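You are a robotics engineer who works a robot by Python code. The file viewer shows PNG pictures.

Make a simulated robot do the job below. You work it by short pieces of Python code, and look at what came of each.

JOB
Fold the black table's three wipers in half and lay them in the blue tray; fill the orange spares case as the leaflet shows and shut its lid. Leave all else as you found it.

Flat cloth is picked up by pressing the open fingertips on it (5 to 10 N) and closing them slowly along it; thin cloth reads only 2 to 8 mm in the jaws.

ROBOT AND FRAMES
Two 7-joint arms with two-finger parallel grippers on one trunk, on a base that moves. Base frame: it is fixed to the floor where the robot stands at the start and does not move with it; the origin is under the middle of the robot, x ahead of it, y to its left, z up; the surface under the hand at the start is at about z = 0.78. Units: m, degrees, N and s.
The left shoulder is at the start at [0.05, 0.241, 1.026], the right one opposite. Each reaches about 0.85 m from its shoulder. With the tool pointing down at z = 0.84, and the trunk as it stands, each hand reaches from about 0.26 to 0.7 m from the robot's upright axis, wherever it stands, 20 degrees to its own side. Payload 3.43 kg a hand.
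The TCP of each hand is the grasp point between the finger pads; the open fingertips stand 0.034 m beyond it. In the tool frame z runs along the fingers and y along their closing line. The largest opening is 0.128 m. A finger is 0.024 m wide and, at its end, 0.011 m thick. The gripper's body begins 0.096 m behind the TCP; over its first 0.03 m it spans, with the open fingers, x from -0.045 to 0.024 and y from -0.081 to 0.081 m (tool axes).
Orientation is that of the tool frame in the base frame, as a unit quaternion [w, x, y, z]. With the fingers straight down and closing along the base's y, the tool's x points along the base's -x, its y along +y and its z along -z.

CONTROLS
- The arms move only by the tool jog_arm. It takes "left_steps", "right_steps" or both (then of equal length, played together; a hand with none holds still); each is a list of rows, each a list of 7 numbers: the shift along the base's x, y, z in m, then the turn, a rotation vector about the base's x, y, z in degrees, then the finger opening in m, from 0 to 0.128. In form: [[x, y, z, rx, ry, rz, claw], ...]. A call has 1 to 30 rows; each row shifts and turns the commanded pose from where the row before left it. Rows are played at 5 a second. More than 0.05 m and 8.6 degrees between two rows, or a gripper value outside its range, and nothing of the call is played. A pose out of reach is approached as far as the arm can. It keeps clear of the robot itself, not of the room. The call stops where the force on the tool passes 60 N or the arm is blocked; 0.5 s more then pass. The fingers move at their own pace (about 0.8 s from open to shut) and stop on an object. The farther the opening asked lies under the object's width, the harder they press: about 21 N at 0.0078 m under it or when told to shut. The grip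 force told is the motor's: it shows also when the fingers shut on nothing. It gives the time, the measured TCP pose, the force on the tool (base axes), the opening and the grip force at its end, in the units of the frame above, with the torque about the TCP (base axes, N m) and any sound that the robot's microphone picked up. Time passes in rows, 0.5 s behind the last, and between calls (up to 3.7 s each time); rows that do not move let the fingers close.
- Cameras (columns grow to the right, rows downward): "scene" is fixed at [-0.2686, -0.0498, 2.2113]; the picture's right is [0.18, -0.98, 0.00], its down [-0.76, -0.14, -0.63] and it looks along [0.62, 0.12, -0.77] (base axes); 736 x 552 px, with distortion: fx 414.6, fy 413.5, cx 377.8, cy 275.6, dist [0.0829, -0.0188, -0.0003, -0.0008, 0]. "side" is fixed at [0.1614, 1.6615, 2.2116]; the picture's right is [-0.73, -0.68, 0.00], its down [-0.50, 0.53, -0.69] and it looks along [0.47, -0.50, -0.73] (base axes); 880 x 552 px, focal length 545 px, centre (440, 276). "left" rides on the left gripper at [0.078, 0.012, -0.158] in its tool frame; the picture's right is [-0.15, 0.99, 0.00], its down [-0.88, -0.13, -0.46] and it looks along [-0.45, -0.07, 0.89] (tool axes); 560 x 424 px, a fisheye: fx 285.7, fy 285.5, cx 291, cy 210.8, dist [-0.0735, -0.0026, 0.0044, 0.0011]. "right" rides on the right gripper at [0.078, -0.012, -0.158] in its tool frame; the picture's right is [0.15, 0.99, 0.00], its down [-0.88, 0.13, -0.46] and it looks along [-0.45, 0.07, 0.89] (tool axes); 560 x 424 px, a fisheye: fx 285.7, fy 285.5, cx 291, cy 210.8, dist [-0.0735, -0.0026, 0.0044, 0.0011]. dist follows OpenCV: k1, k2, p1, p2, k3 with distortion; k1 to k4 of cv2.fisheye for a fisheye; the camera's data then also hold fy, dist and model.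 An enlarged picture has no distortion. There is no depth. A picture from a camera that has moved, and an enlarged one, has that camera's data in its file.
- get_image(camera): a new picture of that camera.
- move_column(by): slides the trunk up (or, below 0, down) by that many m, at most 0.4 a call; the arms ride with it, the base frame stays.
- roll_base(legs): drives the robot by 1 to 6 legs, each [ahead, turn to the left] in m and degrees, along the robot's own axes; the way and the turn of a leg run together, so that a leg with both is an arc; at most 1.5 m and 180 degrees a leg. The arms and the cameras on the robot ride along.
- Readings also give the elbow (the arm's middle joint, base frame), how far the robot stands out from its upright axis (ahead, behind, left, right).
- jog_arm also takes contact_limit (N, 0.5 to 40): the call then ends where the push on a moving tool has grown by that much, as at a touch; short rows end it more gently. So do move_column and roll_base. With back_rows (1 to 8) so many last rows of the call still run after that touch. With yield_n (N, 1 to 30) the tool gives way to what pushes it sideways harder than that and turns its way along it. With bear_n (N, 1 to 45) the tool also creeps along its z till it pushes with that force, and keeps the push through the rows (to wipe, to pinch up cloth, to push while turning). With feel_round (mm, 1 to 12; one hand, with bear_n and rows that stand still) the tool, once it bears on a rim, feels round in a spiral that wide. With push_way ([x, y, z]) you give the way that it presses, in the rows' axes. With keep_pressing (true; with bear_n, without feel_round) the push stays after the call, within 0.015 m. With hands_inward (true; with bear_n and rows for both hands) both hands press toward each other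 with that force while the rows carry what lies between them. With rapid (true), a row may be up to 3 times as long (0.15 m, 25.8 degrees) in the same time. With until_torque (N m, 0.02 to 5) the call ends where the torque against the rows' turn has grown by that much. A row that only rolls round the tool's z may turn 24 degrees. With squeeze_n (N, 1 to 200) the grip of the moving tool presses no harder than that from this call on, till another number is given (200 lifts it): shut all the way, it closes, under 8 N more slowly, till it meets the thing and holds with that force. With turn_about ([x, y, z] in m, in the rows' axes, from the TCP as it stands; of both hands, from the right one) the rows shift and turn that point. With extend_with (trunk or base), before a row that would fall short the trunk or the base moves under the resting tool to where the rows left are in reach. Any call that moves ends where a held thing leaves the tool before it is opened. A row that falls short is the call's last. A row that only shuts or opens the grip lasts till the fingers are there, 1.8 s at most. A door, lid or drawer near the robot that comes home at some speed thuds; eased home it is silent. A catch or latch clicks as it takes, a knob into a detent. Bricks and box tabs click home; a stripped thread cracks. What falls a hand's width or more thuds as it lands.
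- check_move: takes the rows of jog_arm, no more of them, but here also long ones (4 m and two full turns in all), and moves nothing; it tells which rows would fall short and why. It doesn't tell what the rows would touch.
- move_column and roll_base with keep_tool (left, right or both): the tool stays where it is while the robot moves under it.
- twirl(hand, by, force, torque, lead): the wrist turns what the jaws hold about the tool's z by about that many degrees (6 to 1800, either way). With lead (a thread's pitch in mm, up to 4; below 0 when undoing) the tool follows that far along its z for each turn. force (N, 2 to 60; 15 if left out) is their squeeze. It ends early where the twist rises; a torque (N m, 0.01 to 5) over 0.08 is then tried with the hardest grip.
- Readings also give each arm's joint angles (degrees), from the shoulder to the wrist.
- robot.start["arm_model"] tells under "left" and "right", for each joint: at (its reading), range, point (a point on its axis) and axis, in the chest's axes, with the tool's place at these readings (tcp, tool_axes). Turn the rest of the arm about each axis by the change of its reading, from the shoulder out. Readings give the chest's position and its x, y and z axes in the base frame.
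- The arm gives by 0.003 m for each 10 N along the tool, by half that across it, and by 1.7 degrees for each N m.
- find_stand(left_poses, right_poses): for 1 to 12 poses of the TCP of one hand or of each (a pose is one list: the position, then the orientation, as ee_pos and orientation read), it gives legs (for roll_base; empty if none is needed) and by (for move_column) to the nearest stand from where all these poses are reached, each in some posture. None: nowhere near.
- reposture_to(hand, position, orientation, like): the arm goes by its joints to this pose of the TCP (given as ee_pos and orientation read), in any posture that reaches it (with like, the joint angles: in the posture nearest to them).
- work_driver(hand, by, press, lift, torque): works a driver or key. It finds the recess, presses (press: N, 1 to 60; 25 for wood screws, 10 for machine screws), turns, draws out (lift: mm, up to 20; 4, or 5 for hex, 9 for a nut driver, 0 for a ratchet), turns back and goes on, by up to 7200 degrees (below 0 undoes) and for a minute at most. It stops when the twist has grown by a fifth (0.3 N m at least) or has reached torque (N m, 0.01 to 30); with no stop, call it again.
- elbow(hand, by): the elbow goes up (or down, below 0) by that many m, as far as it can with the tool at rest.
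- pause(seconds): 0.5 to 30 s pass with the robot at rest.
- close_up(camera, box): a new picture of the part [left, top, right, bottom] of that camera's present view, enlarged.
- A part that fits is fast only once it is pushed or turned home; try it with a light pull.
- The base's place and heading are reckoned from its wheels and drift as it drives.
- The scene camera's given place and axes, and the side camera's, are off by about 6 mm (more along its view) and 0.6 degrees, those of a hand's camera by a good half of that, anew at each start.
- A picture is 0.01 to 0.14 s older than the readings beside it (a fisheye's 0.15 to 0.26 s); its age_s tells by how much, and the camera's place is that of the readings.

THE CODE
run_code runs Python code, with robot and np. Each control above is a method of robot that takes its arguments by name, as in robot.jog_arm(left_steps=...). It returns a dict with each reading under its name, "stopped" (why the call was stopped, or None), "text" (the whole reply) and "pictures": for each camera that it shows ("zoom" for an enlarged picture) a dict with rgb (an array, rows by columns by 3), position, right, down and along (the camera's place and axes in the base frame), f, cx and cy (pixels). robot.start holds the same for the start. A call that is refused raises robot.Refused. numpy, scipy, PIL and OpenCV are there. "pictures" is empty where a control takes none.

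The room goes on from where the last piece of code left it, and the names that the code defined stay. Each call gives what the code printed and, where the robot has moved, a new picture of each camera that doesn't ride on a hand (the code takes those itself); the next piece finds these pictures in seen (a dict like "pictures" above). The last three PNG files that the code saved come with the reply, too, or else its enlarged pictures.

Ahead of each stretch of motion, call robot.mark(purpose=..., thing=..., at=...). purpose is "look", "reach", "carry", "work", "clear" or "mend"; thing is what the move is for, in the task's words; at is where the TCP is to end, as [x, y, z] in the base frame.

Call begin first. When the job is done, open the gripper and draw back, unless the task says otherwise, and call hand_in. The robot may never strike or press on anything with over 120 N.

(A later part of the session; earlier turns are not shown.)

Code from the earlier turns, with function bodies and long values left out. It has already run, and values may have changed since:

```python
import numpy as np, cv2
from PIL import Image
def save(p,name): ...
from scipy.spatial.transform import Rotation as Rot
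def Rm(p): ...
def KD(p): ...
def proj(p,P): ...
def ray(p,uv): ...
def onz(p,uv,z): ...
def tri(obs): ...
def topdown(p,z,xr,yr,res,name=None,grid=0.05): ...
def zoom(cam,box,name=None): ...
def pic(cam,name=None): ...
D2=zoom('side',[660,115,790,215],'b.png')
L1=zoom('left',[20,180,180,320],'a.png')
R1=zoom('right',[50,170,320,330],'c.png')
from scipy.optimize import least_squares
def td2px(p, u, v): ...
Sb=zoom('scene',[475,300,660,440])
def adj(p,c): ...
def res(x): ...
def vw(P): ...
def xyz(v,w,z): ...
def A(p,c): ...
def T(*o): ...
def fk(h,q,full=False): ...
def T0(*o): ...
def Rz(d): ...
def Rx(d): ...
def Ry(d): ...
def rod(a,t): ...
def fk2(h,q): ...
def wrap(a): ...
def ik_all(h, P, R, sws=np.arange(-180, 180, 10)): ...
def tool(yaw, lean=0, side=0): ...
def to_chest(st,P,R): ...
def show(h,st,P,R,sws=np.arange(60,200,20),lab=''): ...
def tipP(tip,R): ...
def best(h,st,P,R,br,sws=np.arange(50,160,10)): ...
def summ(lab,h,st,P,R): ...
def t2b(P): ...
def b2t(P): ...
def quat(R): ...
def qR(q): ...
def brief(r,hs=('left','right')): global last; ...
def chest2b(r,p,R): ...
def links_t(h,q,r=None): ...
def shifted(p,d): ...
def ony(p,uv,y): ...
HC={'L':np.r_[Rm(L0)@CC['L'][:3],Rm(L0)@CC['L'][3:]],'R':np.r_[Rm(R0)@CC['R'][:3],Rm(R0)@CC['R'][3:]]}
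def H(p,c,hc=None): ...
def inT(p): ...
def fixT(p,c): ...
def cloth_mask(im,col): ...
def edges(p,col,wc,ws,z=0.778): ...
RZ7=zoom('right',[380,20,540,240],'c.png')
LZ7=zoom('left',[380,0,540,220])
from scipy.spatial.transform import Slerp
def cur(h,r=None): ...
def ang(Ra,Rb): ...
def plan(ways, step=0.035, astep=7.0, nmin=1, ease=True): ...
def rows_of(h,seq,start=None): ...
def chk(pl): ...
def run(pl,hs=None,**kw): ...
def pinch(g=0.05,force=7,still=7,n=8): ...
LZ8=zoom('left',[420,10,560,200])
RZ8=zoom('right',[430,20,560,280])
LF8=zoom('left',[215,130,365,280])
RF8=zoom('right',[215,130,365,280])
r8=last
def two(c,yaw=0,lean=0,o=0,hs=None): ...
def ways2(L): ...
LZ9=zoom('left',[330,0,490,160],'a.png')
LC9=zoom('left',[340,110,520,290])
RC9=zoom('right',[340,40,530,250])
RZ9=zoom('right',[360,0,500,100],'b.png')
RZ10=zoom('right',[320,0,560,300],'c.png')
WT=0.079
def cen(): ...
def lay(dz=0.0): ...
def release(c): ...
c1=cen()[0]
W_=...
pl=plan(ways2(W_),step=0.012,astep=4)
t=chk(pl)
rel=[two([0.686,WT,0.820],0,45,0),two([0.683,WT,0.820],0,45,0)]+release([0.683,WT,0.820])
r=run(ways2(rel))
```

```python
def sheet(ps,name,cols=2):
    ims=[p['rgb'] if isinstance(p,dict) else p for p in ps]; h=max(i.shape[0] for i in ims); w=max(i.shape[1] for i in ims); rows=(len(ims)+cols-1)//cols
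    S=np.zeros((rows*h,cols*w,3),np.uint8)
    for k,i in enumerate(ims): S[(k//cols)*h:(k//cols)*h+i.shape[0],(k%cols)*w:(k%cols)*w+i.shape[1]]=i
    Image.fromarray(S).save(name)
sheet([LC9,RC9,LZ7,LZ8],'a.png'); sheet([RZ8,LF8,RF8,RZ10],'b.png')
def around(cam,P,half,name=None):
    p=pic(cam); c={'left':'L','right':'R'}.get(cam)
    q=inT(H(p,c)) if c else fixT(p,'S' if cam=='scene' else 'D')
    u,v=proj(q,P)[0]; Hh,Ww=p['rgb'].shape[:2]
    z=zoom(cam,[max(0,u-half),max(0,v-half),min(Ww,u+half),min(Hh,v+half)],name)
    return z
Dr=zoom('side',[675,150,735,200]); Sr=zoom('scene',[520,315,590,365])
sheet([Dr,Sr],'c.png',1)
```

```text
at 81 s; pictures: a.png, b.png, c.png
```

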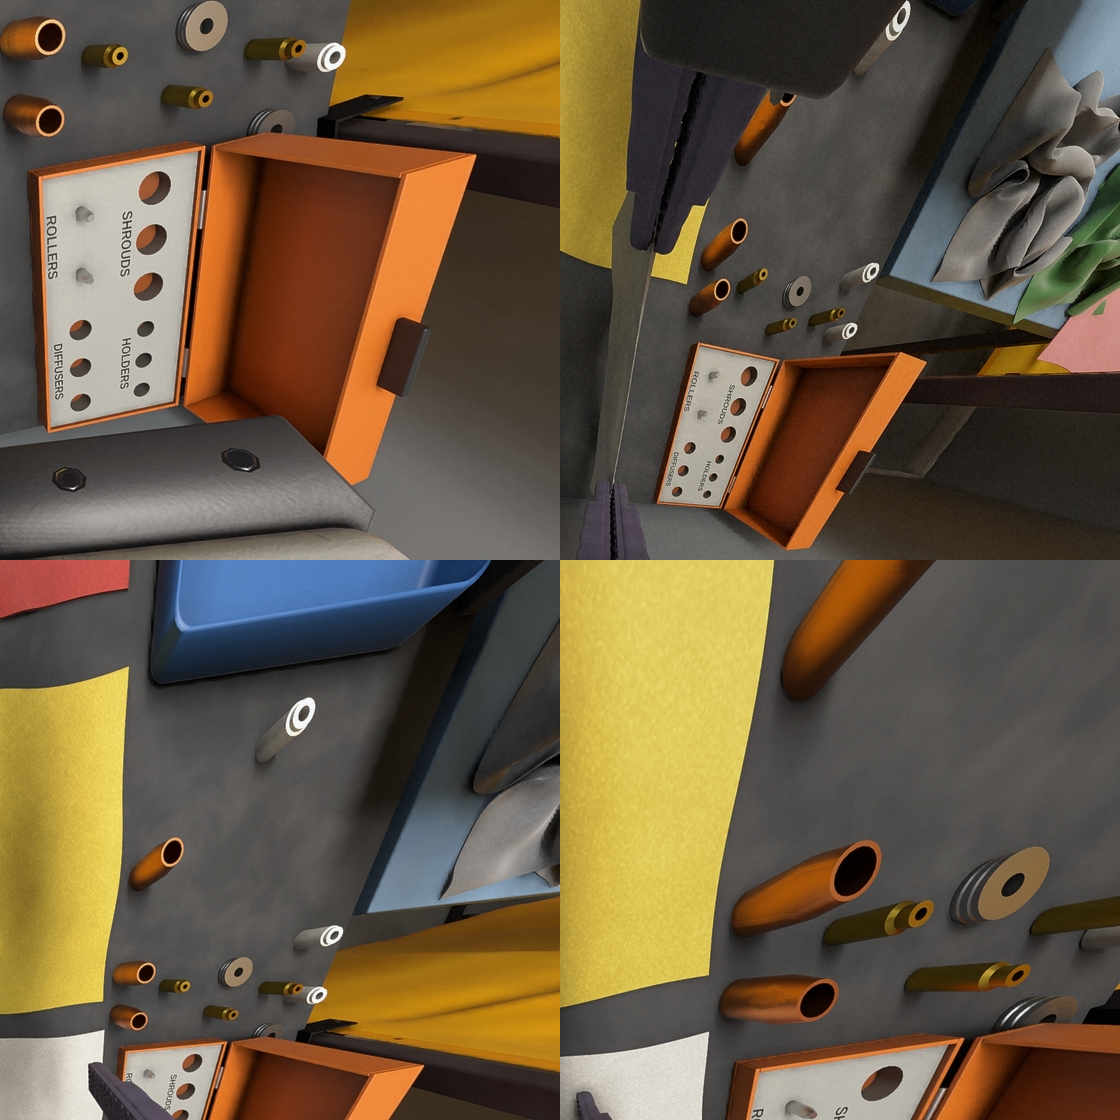

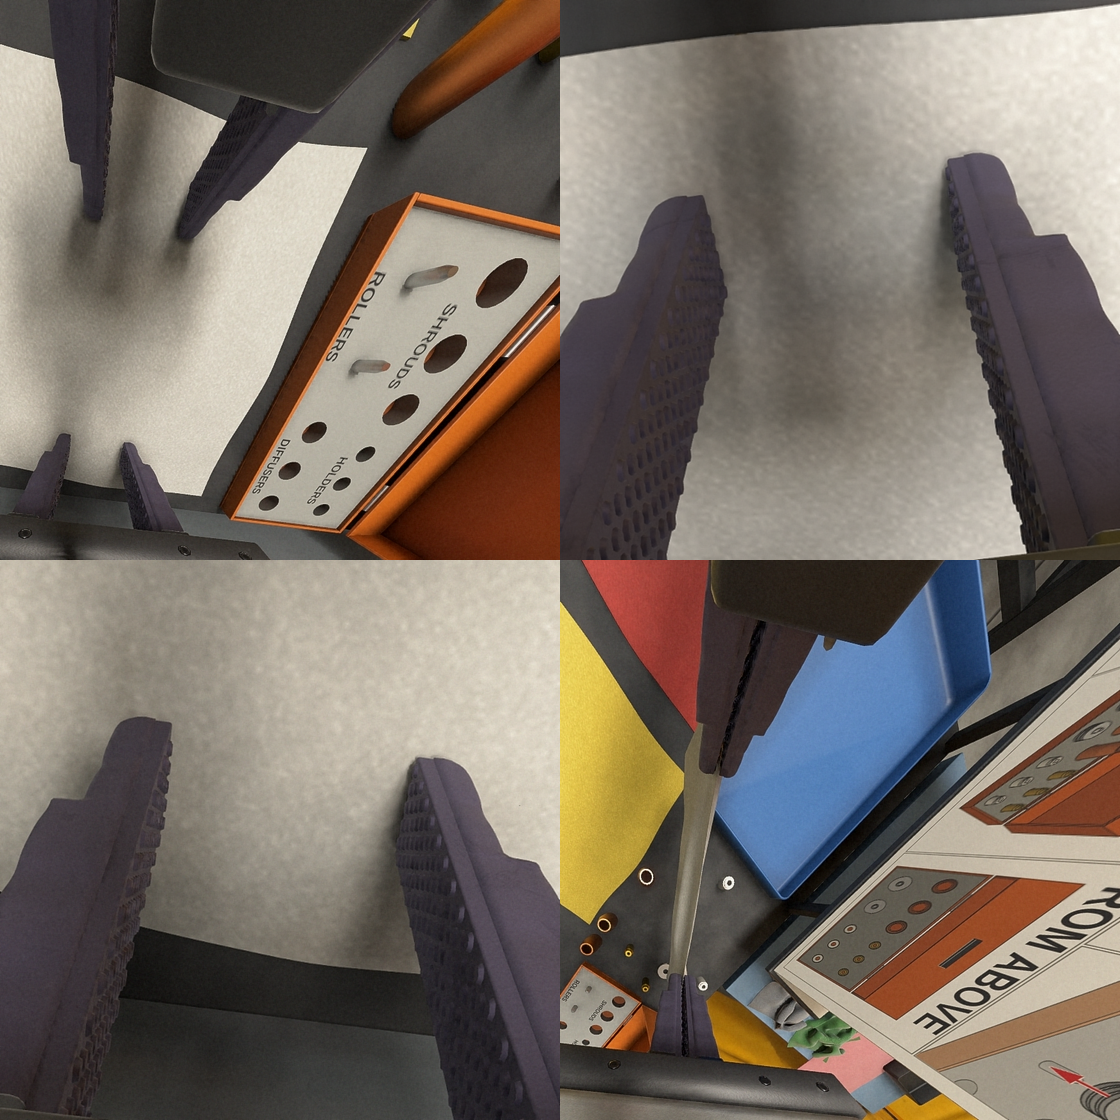

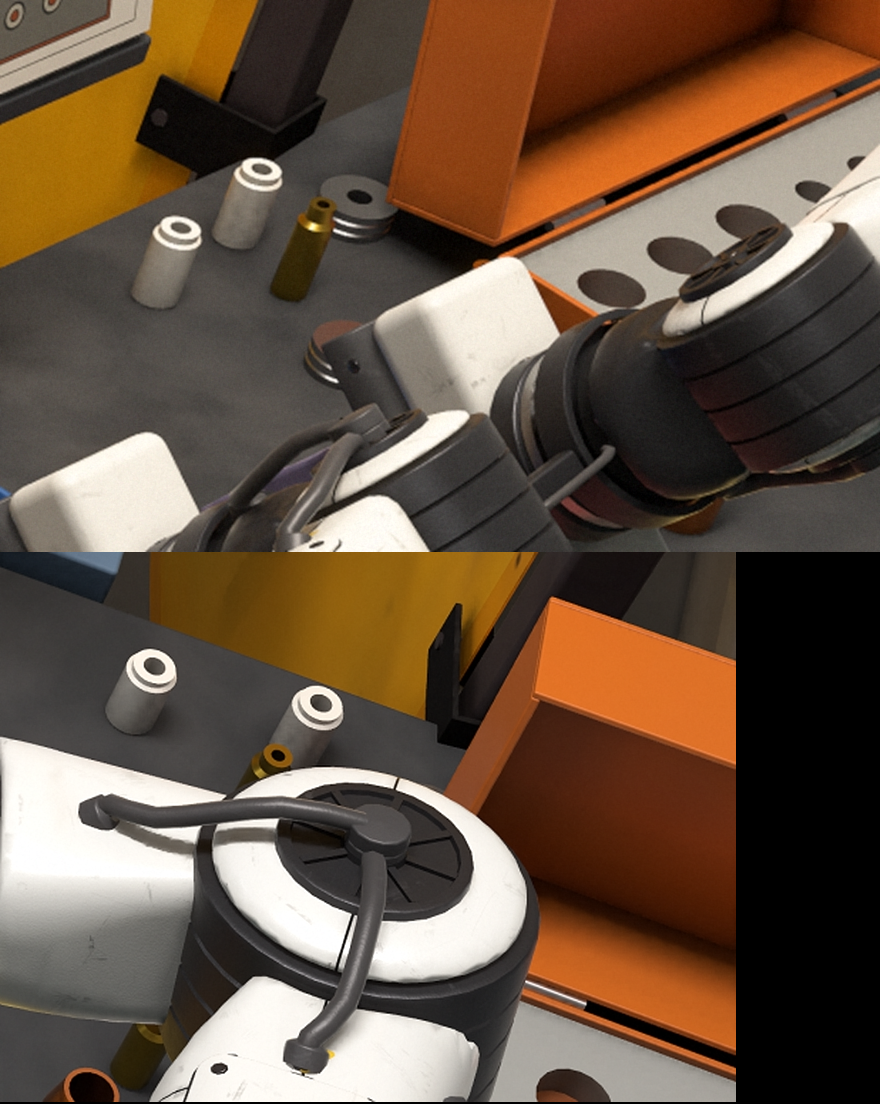

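```python
from scipy.ndimage import map_coordinates, gaussian_filter
def gray(p): 
    f=p['rgb'].astype(np.float32); return np.log(20+0.2*f[...,0]+0.5*f[...,1]+0.3*f[...,2])
def patch(p,c,half,res,img=None):
    n=int(half/res); a=np.arange(-n,n+1)*res; X,Y=np.meshgrid(c[0]-a,c[1]-a,indexing='ij')
    uv=proj(p,np.c_[X.ravel(),Y.ravel(),np.full(X.size,c[2])]).astype(np.float32)
    return cv2.remap(p['rgb'] if img is None else img,uv[:,0].reshape(X.shape),uv[:,1].reshape(X.shape),cv2.INTER_CUBIC,borderMode=cv2.BORDER_REPLICATE),n
def fitc(p,c,r,search=0.004,sign=1,tol=0.0012,arc=None,img=None):
    # circle on the level plane through c; sign=+1: brighter outside
    res=0.0001; half=r+search+0.003
    uv=proj(p,c)[0]; Hh,Ww=p['rgb'].shape[:2]
    if not(5<uv[0]<Ww-5 and 5<uv[1]<Hh-5): return None
    G,n=patch(p,c,half,res,gray(p) if img is None else img); G=gaussian_filter(G,1.5)
    th=np.linspace(0,2*np.pi,90,endpoint=False) if arc is None else np.radians(np.linspace(*arc,60))
    di,dj=-np.cos(th),-np.sin(th); rp=r/res
    s=np.arange(-int(search/res),int(search/res)+1,3); I,J=np.meshgrid(s,s,indexing='ij')
    f=lambda rr: map_coordinates(G,[n+I[...,None]+rr*di,n+J[...,None]+rr*dj],order=1)
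    sc=np.clip(sign*(f(rp+6)-f(rp-6)),-0.2,0.5).mean(-1); k=np.unravel_index(np.argmax(sc),sc.shape); ci,cj=n+I[k],n+J[k]
    for it in range(2):
        rs=np.arange(rp-tol/res,rp+tol/res,0.5)
        prof=np.exp(map_coordinates(G,[ci+rs[None]*di[:,None],cj+rs[None]*dj[:,None]],order=1))
        g=sign*gaussian_filter(prof,(0,2),order=(0,1)); kk=np.argmax(g,1); st=g[np.arange(len(th)),kk]; re=rs[kk]
        ok=(st>0.2*np.percentile(st,75))&(kk>0)&(kk<len(rs)-1)
        if ok.sum()<15: return None
        pi,pj=(ci+re*di)[ok],(cj+re*dj)[ok]
        so=least_squares(lambda x:np.hypot(pi-x[0],pj-x[1])-x[2],[ci,cj,rp],loss='cauchy',f_scale=1.5); ci,cj,rp=so.x
    inl=np.abs(so.fun)<2.5
    return dict(c=np.array([c[0]-(ci-n)*res,c[1]-(cj-n)*res,c[2]]),r=rp*res,q=inl.sum()/len(th),sc=float(sc[k]))
def vis(p,f,half=0.02,res=0.0002):
    im,n=patch(p,f['c'],half,res); im=np.ascontiguousarray(im); cv2.circle(im,(n*16,n*16),int(f['r']/res*16),(0,255,0),1,cv2.LINE_AA,4); return im
ZI=0.796
F={'S1':((0.7415,-0.4008,ZI),0.012),'S2':((0.7411,-0.4415,ZI),0.012),'S3':((0.7405,-0.4827,ZI),0.012),
   'H1':((0.7406,-0.523,ZI),0.007),'H2':((0.7402,-0.5554,ZI),0.007),'H3':((0.74,-0.587,ZI),0.007),
   'D1':((0.6823,-0.5106,ZI),0.009),'D2':((0.6823,-0.5485,ZI),0.009),'D3':((0.682,-0.5865,ZI),0.009),
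   'sh1':((0.657,-0.197,0.837),0.007),'sh2':((0.647,-0.284,0.837),0.007),'sh3':((0.6456,-0.3304,0.837),0.007),
   'dif1':((0.757,-0.118,0.808),0.0035),'dif2':((0.849,-0.271,0.808),0.0035),'dif3':((0.859,-0.329,0.808),0.0035),
   'rol1':((0.777,-0.298,0.789),0.004),
   'hol1':((0.8227,-0.3188,0.816),0.002),'hol2':((0.759,-0.3387,0.816),0.002),'hol3':((0.699,-0.303,0.816),0.002)}
views=[('L',0,L1),('R',0,R1),('L',1,LZ7),('R',1,RZ7),('L',1,LZ8),('R',1,RZ8),('L',1,LZ9),('L',1,LC9),('R',1,RC9),('R',1,RZ9),('R',2,RZ10)]
OB=[]; tiles=[]
for vi,(c,s,p) in enumerate(views):
    q=inT(H(p,c)); row=[]
    for n,(c0_,r0) in F.items():
        f=fitc(q,np.array(c0_),r0,search=0.005)
        if f and f['q']>0.6 and abs(f['r']-r0)<0.0015 and f['sc']>0.25:
            OB.append((vi,n,proj(q,f['c'])[0],f['r'],f['q'])); t=cv2.resize(vis(q,f,0.016),(110,110)); cv2.putText(t,f'{vi} {n}',(2,12),0,0.4,(0,255,255)); tiles.append(t)
print(len(OB)); sheet(tiles,'a.png',12)
for n in F: print(n,np.round([o[3]*2000 for o in OB if o[1]==n],1))
```

```text
131
S1 [25.2 25.4 25.6 25.2 25.7 25.3 25.4 25.5 25.5 25.3]
S2 [25.2 25.3 25.5 25.7 25.4 25.5 25.5 25.4]
S3 [25.2 25.5 25.6 25.4 25.5 25.5 25.4]
H1 [15.3 15.6 15.6 15.4 15.5]
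H2 [15.3 15.5 15.6 15.6 15.4 15.5]
H3 [15.3 15.4 15.5 15.6 15.4 15.6]
D1 [19.2 19.5 19.6 19.4 19.5]
D2 [19.3 19.4 19.5 19.6 19.4 19.4]
D3 [19.3 19.3 19.5 19.4 19.5]
sh1 [14.6 14.7 14.9 14.7 14.7]
sh2 [14.7 14.9 14.7 14.6 14.7 14.7 14.9 14.9 14.8]
sh3 [14.8 14.9 14.7 15.  14.6 14.7 14.7 15.  14.9 14.7]
dif1 [7.7 7.8 7.9 7.9 7.2]
dif2 [7.7 7.9 7.8 7.8 7.8 7.6]
dif3 [7.6 7.9 7.7 7.8 7.7 7.8]
rol1 [ 9.6  9.7  9.9  9.8  9.8  9.8 10. ]
hol1 [4.7 4.9 5.  4.9 4.9 5.  5. ]
hol2 [5.  5.  4.9 4.9 4.8 4.9 5.1 4.9 5. ]
hol3 [4.8 4.9 4.9 4.9 4.8 4.8 5.  4.9 5.3]
at 81 s; pictures: a.png
```

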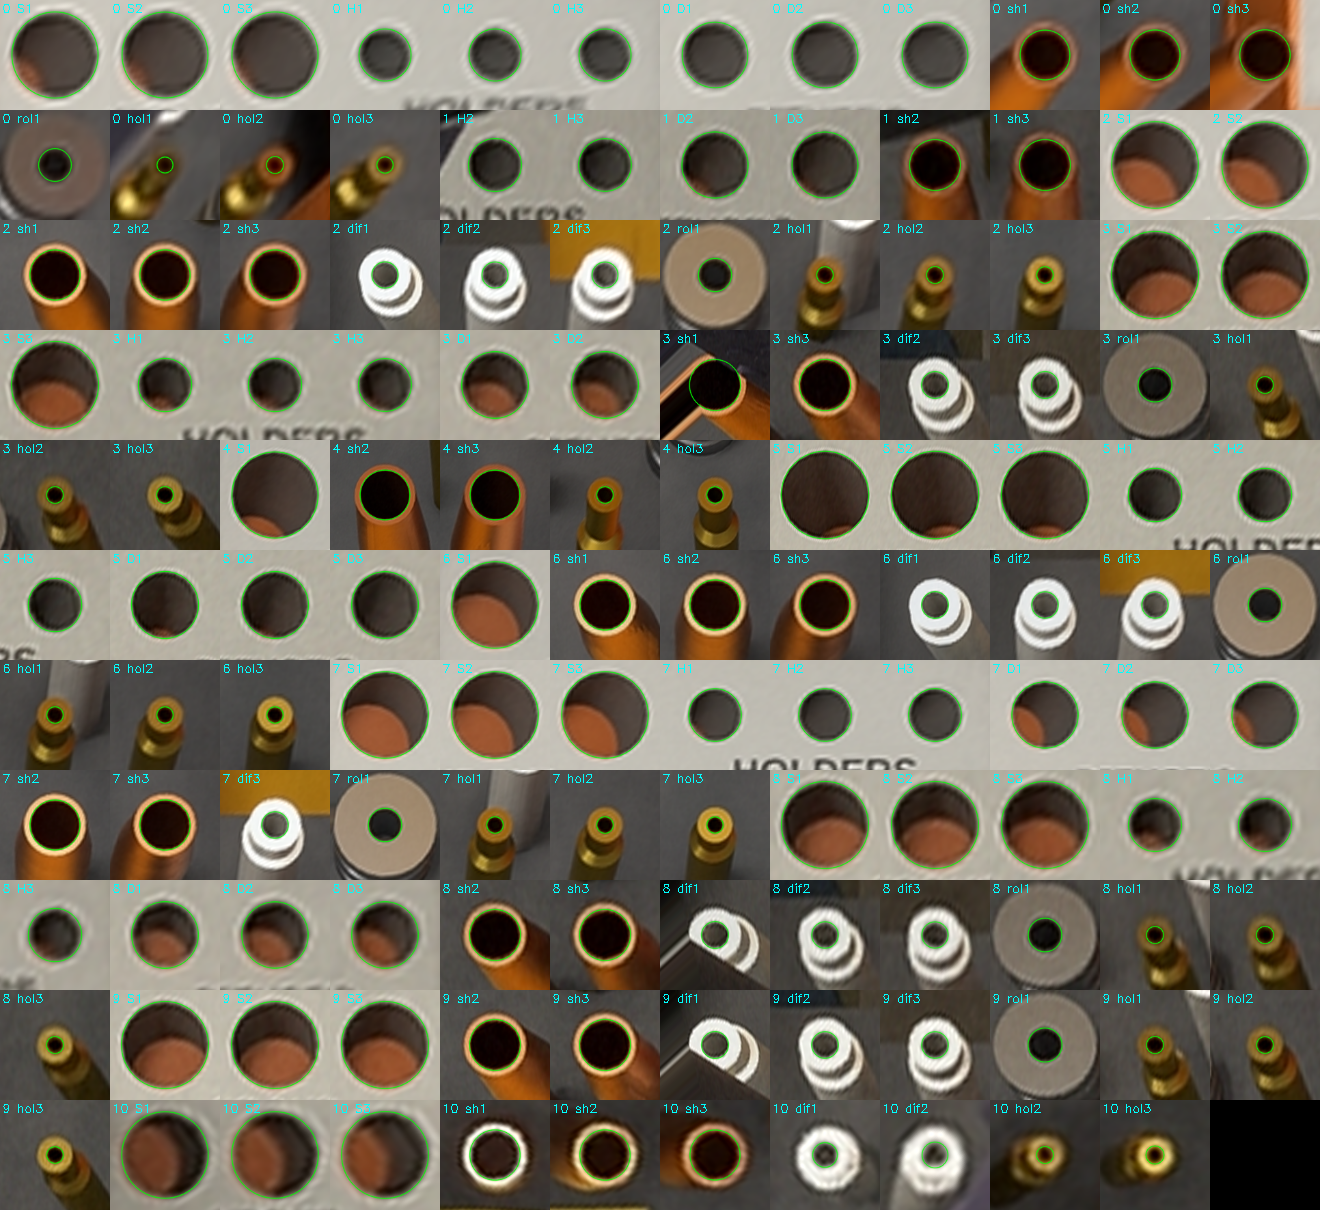

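```python
OB=[o for o in OB if not((o[0],o[1]) in [(3,'sh1'),(8,'dif1'),(9,'dif1'),(0,'hol1'),(10,'dif2')])]
def cls(n): return 'seat' if n[0].isupper() else n[:-1]
def drift(p,d):
    q=dict(p); R=Rz(np.degrees(d[2])); c=np.array([0.176,-0.029,0])
    q['position']=R@(np.array(p['position'])-c)+c+[d[0],d[1],0]
    for k in ('right','down','along'): q[k]=R@np.array(p[k])
    return q
def BA(extra=None):
    global HC,FP,DR,PE,ZC,poses
    fn=list(F); cl=sorted({cls(n) for n in fn})
    key=lambda v:(v[0],tuple(np.round(v[2]['position'],4)))
    poses=sorted({key(v) for v in views}); pidx=[poses.index(key(v)) for v in views]
    def unpack(x):
        i=0; hc={'L':x[0:6],'R':x[6:12]}; dr=np.r_[x[12:18].reshape(2,3),np.zeros((1,3))]; i=18
        zc=dict(zip(cl,x[i:i+len(cl)])); i+=len(cl); xy=x[i:i+2*len(fn)].reshape(-1,2); i+=2*len(fn); pe=x[i:].reshape(-1,6)
        return hc,dr,zc,{n:np.r_[xy[k],zc[cls(n)]] for k,n in enumerate(fn)},pe
    byv={}
    for o in OB: byv.setdefault(o[0],[]).append(o)
    def res(x):
        hc,dr,zc,fp,pe=unpack(x); r=[]
        for vi,os_ in byv.items():
            c,s,p=views[vi]; q=adj(drift(inT(H(p,c,hc[c])),dr[s]),pe[pidx[vi]])
            r.append(((proj(q,[fp[o[1]] for o in os_])-np.array([o[2] for o in os_]))/max(0.25,p['f']/3000)).ravel())
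        for c in 'LR': r+= [hc[c][:3]/0.003,hc[c][3:]/0.006]
        r+=[(dr[:2]/[0.005,0.005,0.01]).ravel(),(pe/[0.0005,0.0005,0.0005,0.0012,0.0012,0.0012]).ravel()]
        if extra: r.append(extra(hc))
        return np.concatenate(r)
    x0=np.r_[HC['L'],HC['R'],np.zeros(6),[np.mean([F[n][0][2] for n in fn if cls(n)==c]) for c in cl],np.array([F[n][0][:2] for n in fn]).ravel(),np.zeros(6*len(poses))]
    so=least_squares(res,x0,loss='soft_l1',x_scale=0.001)
    HC,DR,ZC,FP,PE=unpack(so.x)
    sd=np.sqrt(np.diag(np.linalg.inv(so.jac.T@so.jac)))
    print('rms',np.sqrt(np.mean(so.fun**2)),'\nHC',HC,'\nsd',sd[:12],'\nDR',DR,'\nZ',ZC,sd[18:18+len(cl)]); print('PE',np.round(PE*1000,1))
    globals()['CAM']=lambda vi: adj(drift(inT(H(views[vi][2],views[vi][0])),DR[views[vi][1]]),PE[pidx[vi]])
BA()
for n in FP: print(n,FP[n])
```

```text
rms 0.27422570278498004 
HC {'L': array([ 0.002 , -0.0013, -0.0012, -0.0034, -0.0006,  0.0015]), 'R': array([-0.0028, -0.001 , -0.0014, -0.0022,  0.0017, -0.0038])} 
sd [0.0022 0.0021 0.0022 0.0013 0.0015 0.0024 0.0021 0.0021 0.0022 0.0015 0.0016 0.0024] 
DR [[-0.0003 -0.0028  0.0056]
 [ 0.0039 -0.0001 -0.0014]
 [ 0.      0.      0.    ]] 
Z {'dif': np.float64(0.809867921682928), 'hol': np.float64(0.8188083983684474), 'rol': np.float64(0.7888622578310399), 'seat': np.float64(0.796830579647977), 'sh': np.float64(0.8366931843632361)} [0.0024 0.0023 0.0024 0.0023 0.0023]
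PE [[ 0.2  0.2 -0.1  0.8 -0.3  1. ]
 [ 0.8  0.5  0.8  0.3 -0.4  0.2]
 [-0.5 -0.3 -0.1 -0.4  0.9 -1.8]
 [-0.1  0.1 -0.2  0.4  0.3 -0. ]
 [-0.2 -0.2 -0.3 -0.1  1.2 -0.3]
 [ 0.1 -0.   0.1 -0.2 -0.1  0.1]
 [-0.1 -0.1  0.1 -0.2  0.   0.2]
 [ 0.1 -0.1 -0.2 -0.4  0.2  0.2]
 [-0.   0.   0.3 -0.1 -0.1 -0.1]]
S1 [ 0.7413 -0.3989  0.7968]
S2 [ 0.7415 -0.4398  0.7968]
S3 [ 0.7417 -0.4807  0.7968]
H1 [ 0.7419 -0.5206  0.7968]
H2 [ 0.742  -0.5525  0.7968]
H3 [ 0.7422 -0.5844  0.7968]
D1 [ 0.6839 -0.509   0.7968]
D2 [ 0.6841 -0.5468  0.7968]
D3 [ 0.6843 -0.5847  0.7968]
sh1 [ 0.6555 -0.197   0.8367]
sh2 [ 0.647  -0.2855  0.8367]
sh3 [ 0.646  -0.3312  0.8367]
dif1 [ 0.7539 -0.1178  0.8099]
dif2 [ 0.8461 -0.2689  0.8099]
dif3 [ 0.8566 -0.3267  0.8099]
rol1 [ 0.7752 -0.2956  0.7889]
hol1 [ 0.8206 -0.3162  0.8188]
hol2 [ 0.7595 -0.3373  0.8188]
hol3 [ 0.6989 -0.3028  0.8188]
at 81 s; pictures: none, as the robot has not moved
```

```python
cL9,cR9,cLZ9,cRZ9,cRZ8,cLZ8,cRZ7,cLZ7=[CAM(i) for i in (7,8,6,9,5,4,3,2)]
# refit the side camera to the present frame from the parts' tops
oD=[(Dr,'dif2',(179,226)),(Dr,'dif3',(261,168)),(Dr,'hol1',(323,203)),(Dr,'S1',(612,288)),(Dr,'S2',(680,255)),(Dr,'S3',(747,223))]
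oD2=[(D2,'sh1',(346,439)),(D2,'sh2',(436,406)),(D2,'dif1',(154,432)),(D2,'rol1',(285,365)),(D2,'D3',(632,301))]
so=least_squares(lambda c:np.r_[np.concatenate([proj(adj(fixT(p,'D'),c),FP[n])[0]-uv for p,n,uv in oD+oD2]),c[:3]/0.004,c[3:]/0.004],np.zeros(6)); cD=so.x; print(so.fun.round(1))
def DT(p): return adj(fixT(p,'D'),cD)
oS=[('dif2',(154,114)),('dif3',(320,153)),('hol1',(278,203))]
oS2=[('sh1',(133,210)),('dif1',(75,114)),('rol1',(254,177)),('D3',(558,374)),('H3',(565,320)),('S2',(402,258))]
so=least_squares(lambda c:np.r_[np.concatenate([proj(adj(fixT(Sr,'S'),c),FP[n])[0]-uv for n,uv in oS]+[proj(adj(fixT(Sb,'S'),c),FP[n])[0]-uv for n,uv in oS2]),c[:3]/0.004,c[3:]/0.004],np.zeros(6)); cS=so.x; print(so.fun.round(1))
def ST(p): return adj(fixT(p,'S'),cS)
print('rol2',onz(DT(Dr),[(359,197)],ZC['rol']), fitc(DT(Dr),onz(DT(Dr),[(359,197)],ZC['rol'])[0],0.0049))
print('rol2 L',fitc(cLZ9,np.array([0.838,-0.371,ZC['rol']]),0.0049,arc=(20,160)))
print('lid back-bottom-left',tri([(DT(Dr),(389,202)),(cL9,(261,133)),(cR9,(224,358))][:2]))
print('lid rim-bottom-left',tri([(DT(Dr),(499,245)),(cL9,(212,145))]))
print('lid rim-top-left',tri([(cL9,(399,174)),(cR9,(336,359)),(ST(Sr),(533,146)),(DT(D2),(392,172))]))
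print('lid back-top-left',tri([(cL9,(476,154)),(cR9,(365,363)),(ST(Sr),(553,46)),(DT(D2),(335,150))]))
print('case back-left',tri([(cL9,(205,145)),(cR9,(219,361))]))
print('case front-left',tri([(cL9,(38,177)),(cR9,(139,344)),(cRZ8,(416,193))]))
print('latch',tri([(cL9,(412,322)),(cR9,(310,452))]),tri([(cL9,(431,326)),(cR9,(317,453))]))
f=fitc(cLZ9,FP['rol1'],0.015,sign=-1,search=0.001); print('roller',f)
tiles=[]
for q in (cL9,cR9,cRZ9,cRZ8,cLZ8,cRZ7,cLZ7):
    for c in ((0.686,-0.407,ZC['seat']),(0.686,-0.455,ZC['seat'])):
        im,n=patch(q,np.array(c),0.025,0.0002); im=np.ascontiguousarray(im); cv2.drawMarker(im,(n,n),(0,255,0),0,10); tiles.append(im)
sheet(tiles,'a.png',4)
```

```text
[ 1.2  0.4  0.  -0.4 -0.2  0.3 -2.  -0.2 -0.8 -0.1  0.5 -0.5  0.8  0.7  1.1  0.9  1.6  0.1  0.9 -0.4 -1.5 -0.2 -1.2 -2.2 -0.9 -0.6  1.   1.6]
[-0.5  1.  -0.1 -1.4 -0.4  0.7  1.3  0.   0.8  0.3 -0.  -0.7  0.1 -0.2  0.  -0.2  0.4  0.2  0.5 -0.4 -0.6 -0.9  0.2  1.9]
rol2 [[ 0.8393 -0.3739  0.7889]] {'c': array([ 0.8394, -0.3742,  0.7889]), 'r': np.float64(0.00479946008109061), 'q': np.float64(0.8333333333333334), 'sc': 0.5}
rol2 L {'c': array([ 0.8401, -0.3744,  0.7889]), 'r': np.float64(0.004829192379050411), 'q': np.float64(1.0), 'sc': 0.5}
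lid back-bottom-left (array([ 0.8255, -0.3733,  0.7939]), [0.0011, 0.0011])
lid rim-bottom-left (array([ 0.7768, -0.3722,  0.8057]), [0.0006, 0.0006])
lid rim-top-left (array([ 0.8023, -0.3755,  0.9218]), [0.0014, 0.0037, 0.002, 0.0016])
lid back-top-left (array([ 0.8503, -0.3734,  0.9162]), [0.001, 0.0007, 0.0005, 0.0018])
case back-left (array([ 0.7792, -0.374 ,  0.7964]), [0.0004, 0.0004])
case front-left (array([ 0.6516, -0.3747,  0.8002]), [0.001, 0.0014, 0.0006])
latch (array([ 0.8302, -0.4651,  0.9306]), [0.0013, 0.0013]) (array([ 0.8336, -0.4649,  0.9367]), [0.0, 0.0])
roller {'c': array([ 0.7753, -0.2956,  0.7889]), 'r': np.float64(0.014903519637882494), 'q': np.float64(1.0), 'sc': 0.49638959765434265}
at 81 s; pictures: a.png
```

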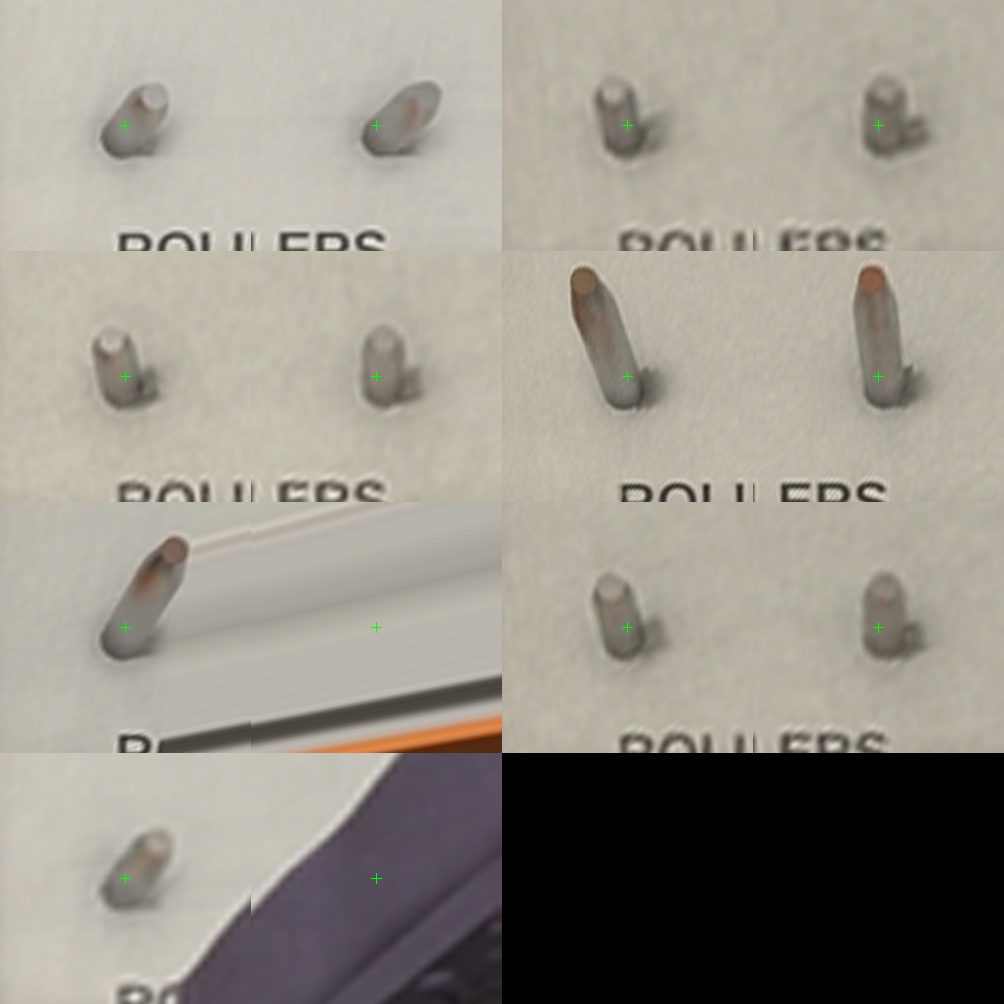

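```python
FP['rol2']=np.array([0.8398,-0.3743,ZC['rol']]); FP['P1']=np.array([0.684,-0.4064,ZC['seat']]); FP['P2']=np.array([0.684,-0.4564,ZC['seat']])
def inTool(p,h,r):
    P=np.array(r[h+'_ee_pos']); R=qR(r[h+'_orientation']); q=dict(p); q['position']=R.T@(np.array(p['position'])-P)
    for k in ('right','down','along'): q[k]=R.T@np.array(p[k])
    return q
def onx(p,uv,x):
    d=ray(p,uv); o=np.array(p['position']); t=(x-o[0])/d[:,0]; return o+d*t[:,None]
qt=inTool(H(RF8,'R'),'right',r8); print(qt['position'],r8['right_opening'])
pts=[(168,162),(140,157),(112,172),(85,240),(52,240),(28,290),(0,335),(418,197),(440,198),(468,210),(508,293),(533,300),(560,345)]
print(onx(qt,pts,0.012)*1000)
# side view of the left finger in the right camera
ql=inTool(H(RZ8,'R'),'left',r8)
print(onx(ql,[(101,219),(85,216),(80,165),(68,162),(50,0),(113,0),(180,237),(197,236),(228,199),(240,199),(310,113)],-0.012)*1000)
stB=(0.1759,-0.0288,0.5,0.158)
for n in ('sh1','sh2','sh3','S1','S2','S3'):
    P=FP[n].copy(); P[2]=0.84; summ(n,'right',stB,P,tool(-90))
```

```text
[ 0.0794 -0.0138 -0.1586] 0.05
[[ 12.     -26.5468  27.8236]
 [ 12.     -32.0964  28.373 ]
 [ 12.     -35.9978  18.1197]
 [ 12.     -35.4603 -13.2746]
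 [ 12.     -40.3147 -14.9465]
 [ 12.     -40.0826 -32.4419]
 [ 12.     -40.6786 -45.6672]
 [ 12.      23.3839  28.3735]
 [ 12.      28.0442  29.6318]
 [ 12.      33.0363  25.0625]
 [ 12.      33.7108 -11.2386]
 [ 12.      37.6345 -12.6207]
 [ 12.      38.4795 -27.3123]]
[[-12.     -26.2003  42.5111]
 [-12.     -36.8397  43.2284]
 [-12.     -37.4266  -0.5826]
 [-12.     -43.1658  -0.6489]
 [-12.     -41.7906 -54.5554]
 [-12.     -25.6548 -57.867 ]
 [-12.      28.0234  42.8126]
 [-12.      37.5476  37.0098]
 [-12.      36.7981  -1.7263]
 [-12.      41.9586  -3.6194]
 [-12.      38.7121 -46.1677]]
sh1 right sw 50 140 best 80 [  87.   36. -105.   94.  -94.   73.  -31.] m 42 elbow w min -0.438
sh2 right sw 50 140 best 80 [  86.   49. -104.   97.  -95.   73.  -41.] m 42 elbow w min -0.493
sh3 right sw 50 140 best 80 [  85.   55. -104.   96.  -95.   73.  -47.] m 42 elbow w min -0.513
S1 right sw 50 150 best 80 [  83.   45. -100.   63.  -88.   75.  -71.] m 40 elbow w min -0.474
S2 right sw 50 150 best 80 [ 82.  47. -99.  59. -87.  75. -78.] m 40 elbow w min -0.481
S3 right sw 50 150 best 80 [ 82.  48. -97.  52. -86.  76. -85.] m 39 elbow w min -0.484
at 81 s; pictures: none, as the robot has not moved
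```

```python
pairsR=[((168,162),(418,197)),((85,240),(508,293)),((52,240),(533,300))]
def extra(hc):
    q=inTool(H(RF8,'R',hc['R']),'right',r8)
    return np.array([onx(q,list(pr),0.012)[:,1].mean()/0.0003 for pr in pairsR])
keep={k:FP[k].copy() for k in ('rol2','P1','P2')}; oldS1=FP['S1'].copy()
BA(extra)
for k in keep: FP[k]=keep[k]+FP['S1']-oldS1
print(FP['S1']-oldS1,FP['sh1'])
ZT=0.7795
def go(ws,h='right',step=0.04,astep=7,nmin=1,tail=(),**kw):
    pl=plan({h:ws},step=step,astep=astep,nmin=nmin); pl[h]=pl[h]+list(tail); t=chk(pl)
    assert 'every row' in t,t
    return run(pl,**kw)
def at(n,ztip,R,o,d=(0,0)):
    return (tipP([FP[n][0]+d[0],FP[n][1]+d[1],ztip],R),R,o)
Rv=tool(-90)
gz=ZT+0.023
ws=[(tipP([0.648,-0.11,0.885],tool(-90,15)),tool(-90,15),0.038),at('sh1',0.852,Rv,0.038),at('sh1',gz,Rv,0.038)]
robot.mark(purpose='reach',thing='shroud',at=list(map(float,t2b(ws[-1][0]))))
r=go(ws,step=0.035)
def look(name=None,box=(215,130,365,280)):
    z=zoom('right',box,name); return inT(H(z,'R')),z
q,z=look('a.png'); pic('right','b.png')
print(fitc(q,FP['sh1'],0.0074),FP['sh1'])
```

```text
rms 0.2913090333789771 
HC {'L': array([ 0.0032, -0.0016, -0.0014, -0.0034, -0.0005,  0.0014]), 'R': array([-0.0016, -0.0009, -0.0013, -0.0022,  0.0018, -0.0038])} 
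sd [0.0011 0.002  0.0022 0.0013 0.0015 0.0023 0.0004 0.0021 0.0023 0.0015 0.0016 0.0024] 
DR [[ 0.001  -0.0032  0.0056]
 [ 0.0036  0.0005 -0.0013]
 [ 0.      0.      0.    ]] 
Z {'dif': np.float64(0.8098846475312832), 'hol': np.float64(0.8188311479045961), 'rol': np.float64(0.7888796047188336), 'seat': np.float64(0.796843494854611), 'sh': np.float64(0.8367225610928967)} [0.0024 0.0023 0.0024 0.0024 0.0023]
PE [[ 0.2  0.2 -0.1  0.8 -0.3  1. ]
 [ 0.8  0.5  0.8  0.3 -0.4  0.2]
 [-0.5 -0.4 -0.1 -0.4  0.9 -1.8]
 [-0.1  0.2 -0.3  0.5  0.3 -0. ]
 [-0.2 -0.3 -0.2 -0.2  1.  -0.4]
 [ 0.2 -0.   0.1 -0.2 -0.2  0.2]
 [-0.1 -0.1  0.  -0.2  0.1  0.2]
 [ 0.  -0.2 -0.2 -0.4  0.2  0.2]
 [-0.   0.   0.2 -0.1 -0.  -0.1]]
[0.001  0.0007 0.    ] [ 0.6565 -0.1962  0.8367]
stopped: None | t 83.6 | base [0.163, -0.0719, -14.0] chest z 1.1836 | sound []
  right tcp(t) [ 0.6567 -0.1963  0.836 ] F [0.5, -1.0, 2.4] open 0.0385 grip 0.0 q [75.4, 36.4, -89.9, 92.3, -102.1, 82.1, -32.6] elbow(t) [ 0.479 -0.435  1.118]
{'c': array([ 0.6542, -0.1957,  0.8367]), 'r': np.float64(0.007295865900500347), 'q': np.float64(1.0), 'sc': 0.5} [ 0.6565 -0.1962  0.8367]
at 84 s; pictures: scene, side, a.png, b.png
```

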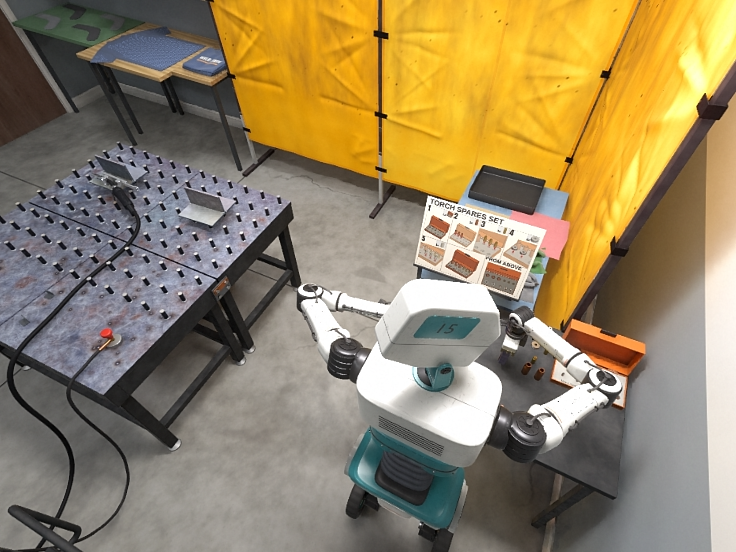

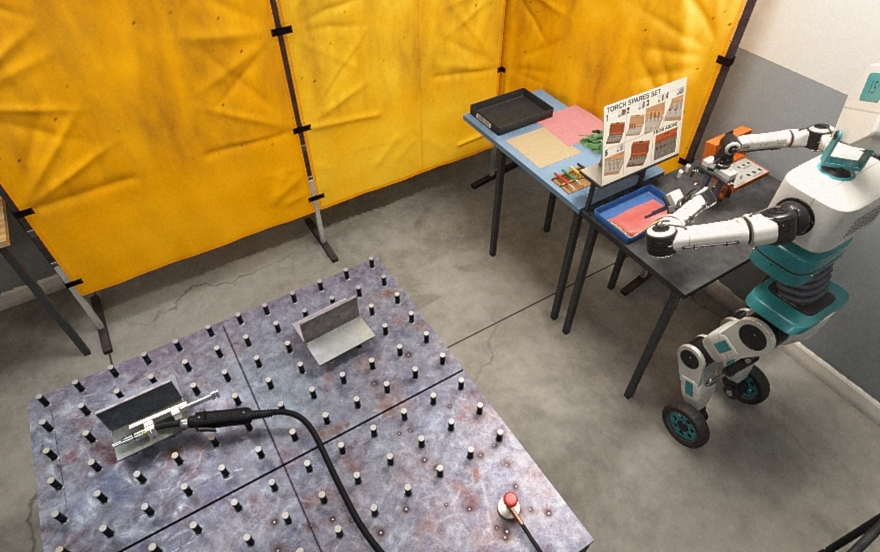

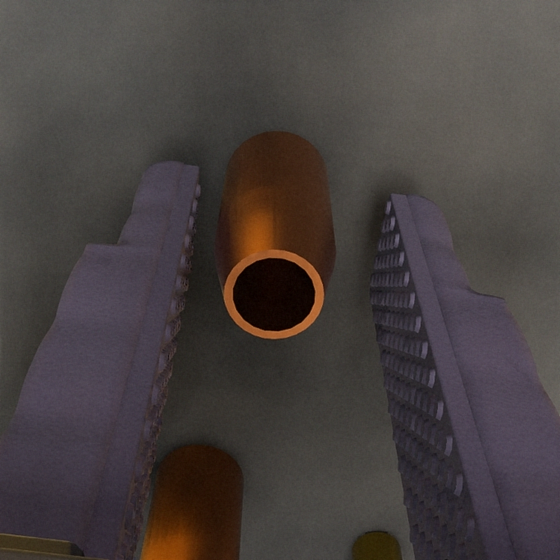

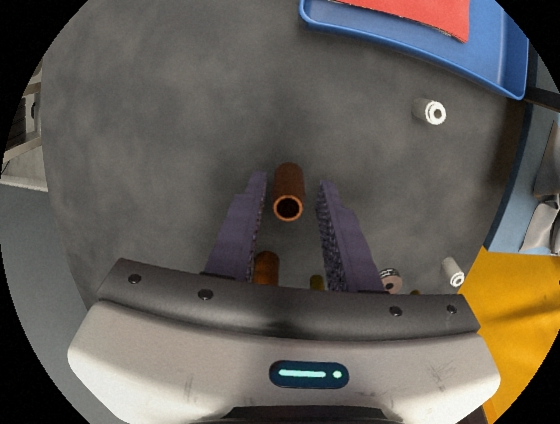

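```python
RB={'sh':0.0074,'hol':0.00247,'dif':0.0039,'rol':0.0049}
def tcpT(): P,R,o=cur('right'); return P,R
def grab(n,q,squeeze=None):
    f=fitc(q,FP[n],RB[cls(n)]); P,R,o=cur('right'); yax=R[:,1]
    d=yax*((f['c']-P)@yax); d[2]=0
    print('off (tool y, x) mm',1000*((f['c']-P)@yax),1000*((f['c']-(P+R[:,2]*(P[2]-f['c'][2])/-R[2,2]))@R[:,0]),'q',f['q'])
    seq=([(P+d,R,o)] if np.linalg.norm(d)>0.0007 else []); P2=seq[0][0] if seq else P
    seq+=[(P2,R,0.0)]
    return run({'right':seq},**({'squeeze_n':squeeze} if squeeze else {}))
held={}
def measure_held(n,name=None):
    q,z=look(name,(235,140,345,250)); f=fitc(q,FP[n],RB[cls(n)]); P,R=tcpT()
    top=f['c']; bot=np.array([top[0],top[1],ZT])
    held.update(n=n,top=R.T@(top-P),bot=R.T@(bot-P),R=R,h=top[2]-ZT); print('held top',top,'q',f['q'],'in tool',held['top']*1000,held['bot']*1000); return q,z
robot.mark(purpose='reach',thing='shroud',at=list(map(float,t2b(tcpT()[0]))))
r=grab('sh1',q); q,z=measure_held('sh1','a.png')
def base_fit(q,c,r0,sign):
    d=np.array(q['position'])-c; a=np.degrees(np.arctan2(d[1],d[0]))
    return fitc(q,c,r0,search=0.002,sign=sign,arc=(a-75,a+75),tol=0.001,img=np.log(20+q['rgb'][...,2].astype(np.float32)))
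P,R=tcpT(); print(base_fit(q,P+R@held['bot'],0.0118,1))
```

```text
off (tool y, x) mm -2.438992351368402 0.664552554707022 q 1.0
stopped: None | t 84.4 | base [0.163, -0.0719, -14.0] chest z 1.1836 | sound []
  right tcp(t) [ 0.6541 -0.196   0.836 ] F [1.6, -1.2, 2.4] open 0.0227 grip 21.1 q [75.3, 36.6, -89.9, 92.9, -102.2, 82.1, -32.2] elbow(t) [ 0.478 -0.435  1.118]
held top [ 0.6547 -0.1967  0.8367] q 1.0 in tool [-0.7078  0.5973 -0.7226] [-0.7078  0.5973 56.5   ]
{'c': array([ 0.6544, -0.196 ,  0.7795]), 'r': np.float64(0.011841513147346107), 'q': np.float64(1.0), 'sc': 0.44314292073249817}
at 84 s; pictures: scene, side, a.png
```

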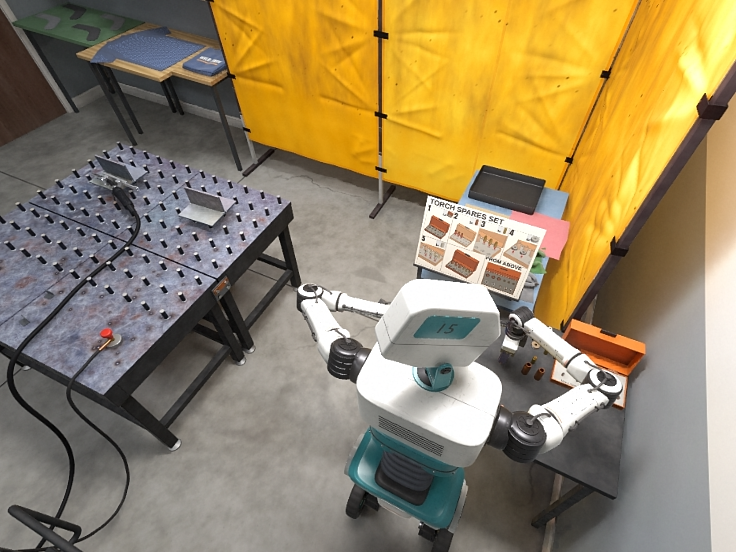

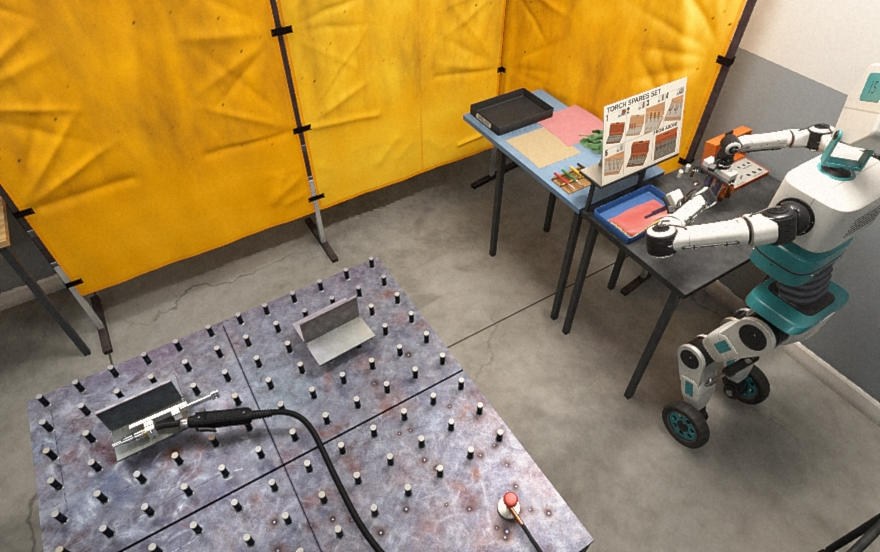

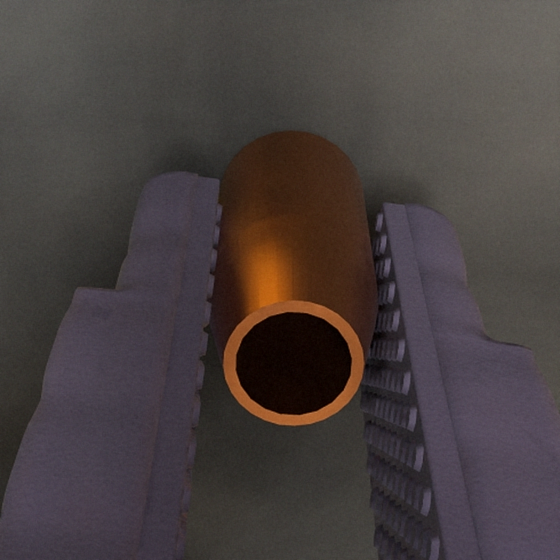

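```python
RS={'S':0.01275,'H':0.00775,'D':0.00975}
filled=set()
def pose_for(bot,R): return (np.array(bot)-R@held['bot'],R,0.0)
def carry(seat,R,zc,hover=0.008,via=None,step=0.035):
    P,R0_=tcpT(); b=P+R0_@held['bot']; s=FP[seat]
    d=np.r_[(s-b)[:2],0]; u=d/np.linalg.norm(d)
    ws=[pose_for([b[0],b[1],zc-0.022],R0_)]
    Rm_=Slerp([0,1],Rot.from_matrix([R0_,R]))
    pts=[(b+u*0.022,0.08)]+[(np.r_[v_,0],t_) for v_,t_ in (via or [])]+[(s-u*0.02,0.95)]
    ws+=[pose_for([p_[0],p_[1],zc],Rm_(t_).as_matrix()) for p_,t_ in pts]
    ws+=[pose_for([s[0],s[1],max(zc-0.02,s[2]+hover+0.004)],R),pose_for([s[0],s[1],s[2]+hover],R)]
    robot.mark(purpose='carry',thing={'sh':'shroud','hol':'holder','dif':'diffuser','rol':'roller'}[cls(held['n'])],at=list(map(float,t2b(ws[-1][0]-[0,0,0.02]))))
    return go(ws,step=step)
def survey(seat,box=(190,60,390,260),name='b.png'):
    q,z=look(None,box); im=z['rgb'].copy(); out={}
    for n in FP:
        if n[0] in 'SHD' and n not in filled and n!=seat:
            f=fitc(q,FP[n],RS[n[0]],search=0.004)
            if f and f['q']>0.7 and abs(f['r']-RS[n[0]])<0.0004: out[n]=f['c']-FP[n]; print(' ',n,(out[n][:2]*1000).round(2),round(f['r']*2000,2),round(f['q'],2))
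    q2,z2=look(None,(245,135,335,225)); P,R=tcpT(); n=held['n']
    f=fitc(q2,P+R@held['top'],RB[cls(n)],search=0.002); print('top slip mm',None if f is None else ((f['c']-(P+R@held['top']))*1000).round(2))
    b=P+R@held['bot']; print('bottom',b,'seat',FP[seat],'axis',R@(held['top']-held['bot'])/held['h'])
    return q,z,q2,z2,out
def circ(im,q,c,r,col):
    th=np.linspace(0,2*np.pi,120); uv=proj(q,np.array(c)+np.c_[r*np.cos(th),r*np.sin(th),0*th])
    for u in uv[::2]: cv2.circle(im,(int(u[0]*16),int(u[1]*16)),10,col,-1,cv2.LINE_AA,4)
held['bot'][:2]=(held['bot'][:2]+(R.T@(np.array([0.6544,-0.196,ZT])-P))[:2])/2
for k in FP: 
    if k!='sh1': FP[k]=FP[k]+[-0.002,0.0003,0]
r=carry('S3',Rv,0.852)
q,z,q2,z2,out=survey('S3'); sheet([z,z2],'a.png')
```

```text
stopped: None | t 87.6 | base [0.163, -0.0719, -14.0] chest z 1.1836 | sound []
  right tcp(t) [ 0.7409 -0.4799  0.8614] F [1.6, -0.7, 0.0] open 0.0227 grip 20.9 q [77.4, 48.3, -83.6, 53.1, -95.1, 82.6, -85.1] elbow(t) [ 0.442 -0.485  1.138]
  S1 [-0.73 -2.44] 25.22 1.0
  S2 [-0.72 -2.2 ] 25.2 1.0
  H2 [-0.73 -1.47] 15.33 1.0
  D1 [-0.3  -1.67] 19.27 1.0
  D2 [-0.33 -1.4 ] 19.27 1.0
top slip mm [-0.02 -0.06  0.  ]
bottom [ 0.7414 -0.4804  0.8049] seat [ 0.7407 -0.4797  0.7968] axis [ 0.0023 -0.0031  1.    ]
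at 88 s; pictures: scene, side, a.png
```

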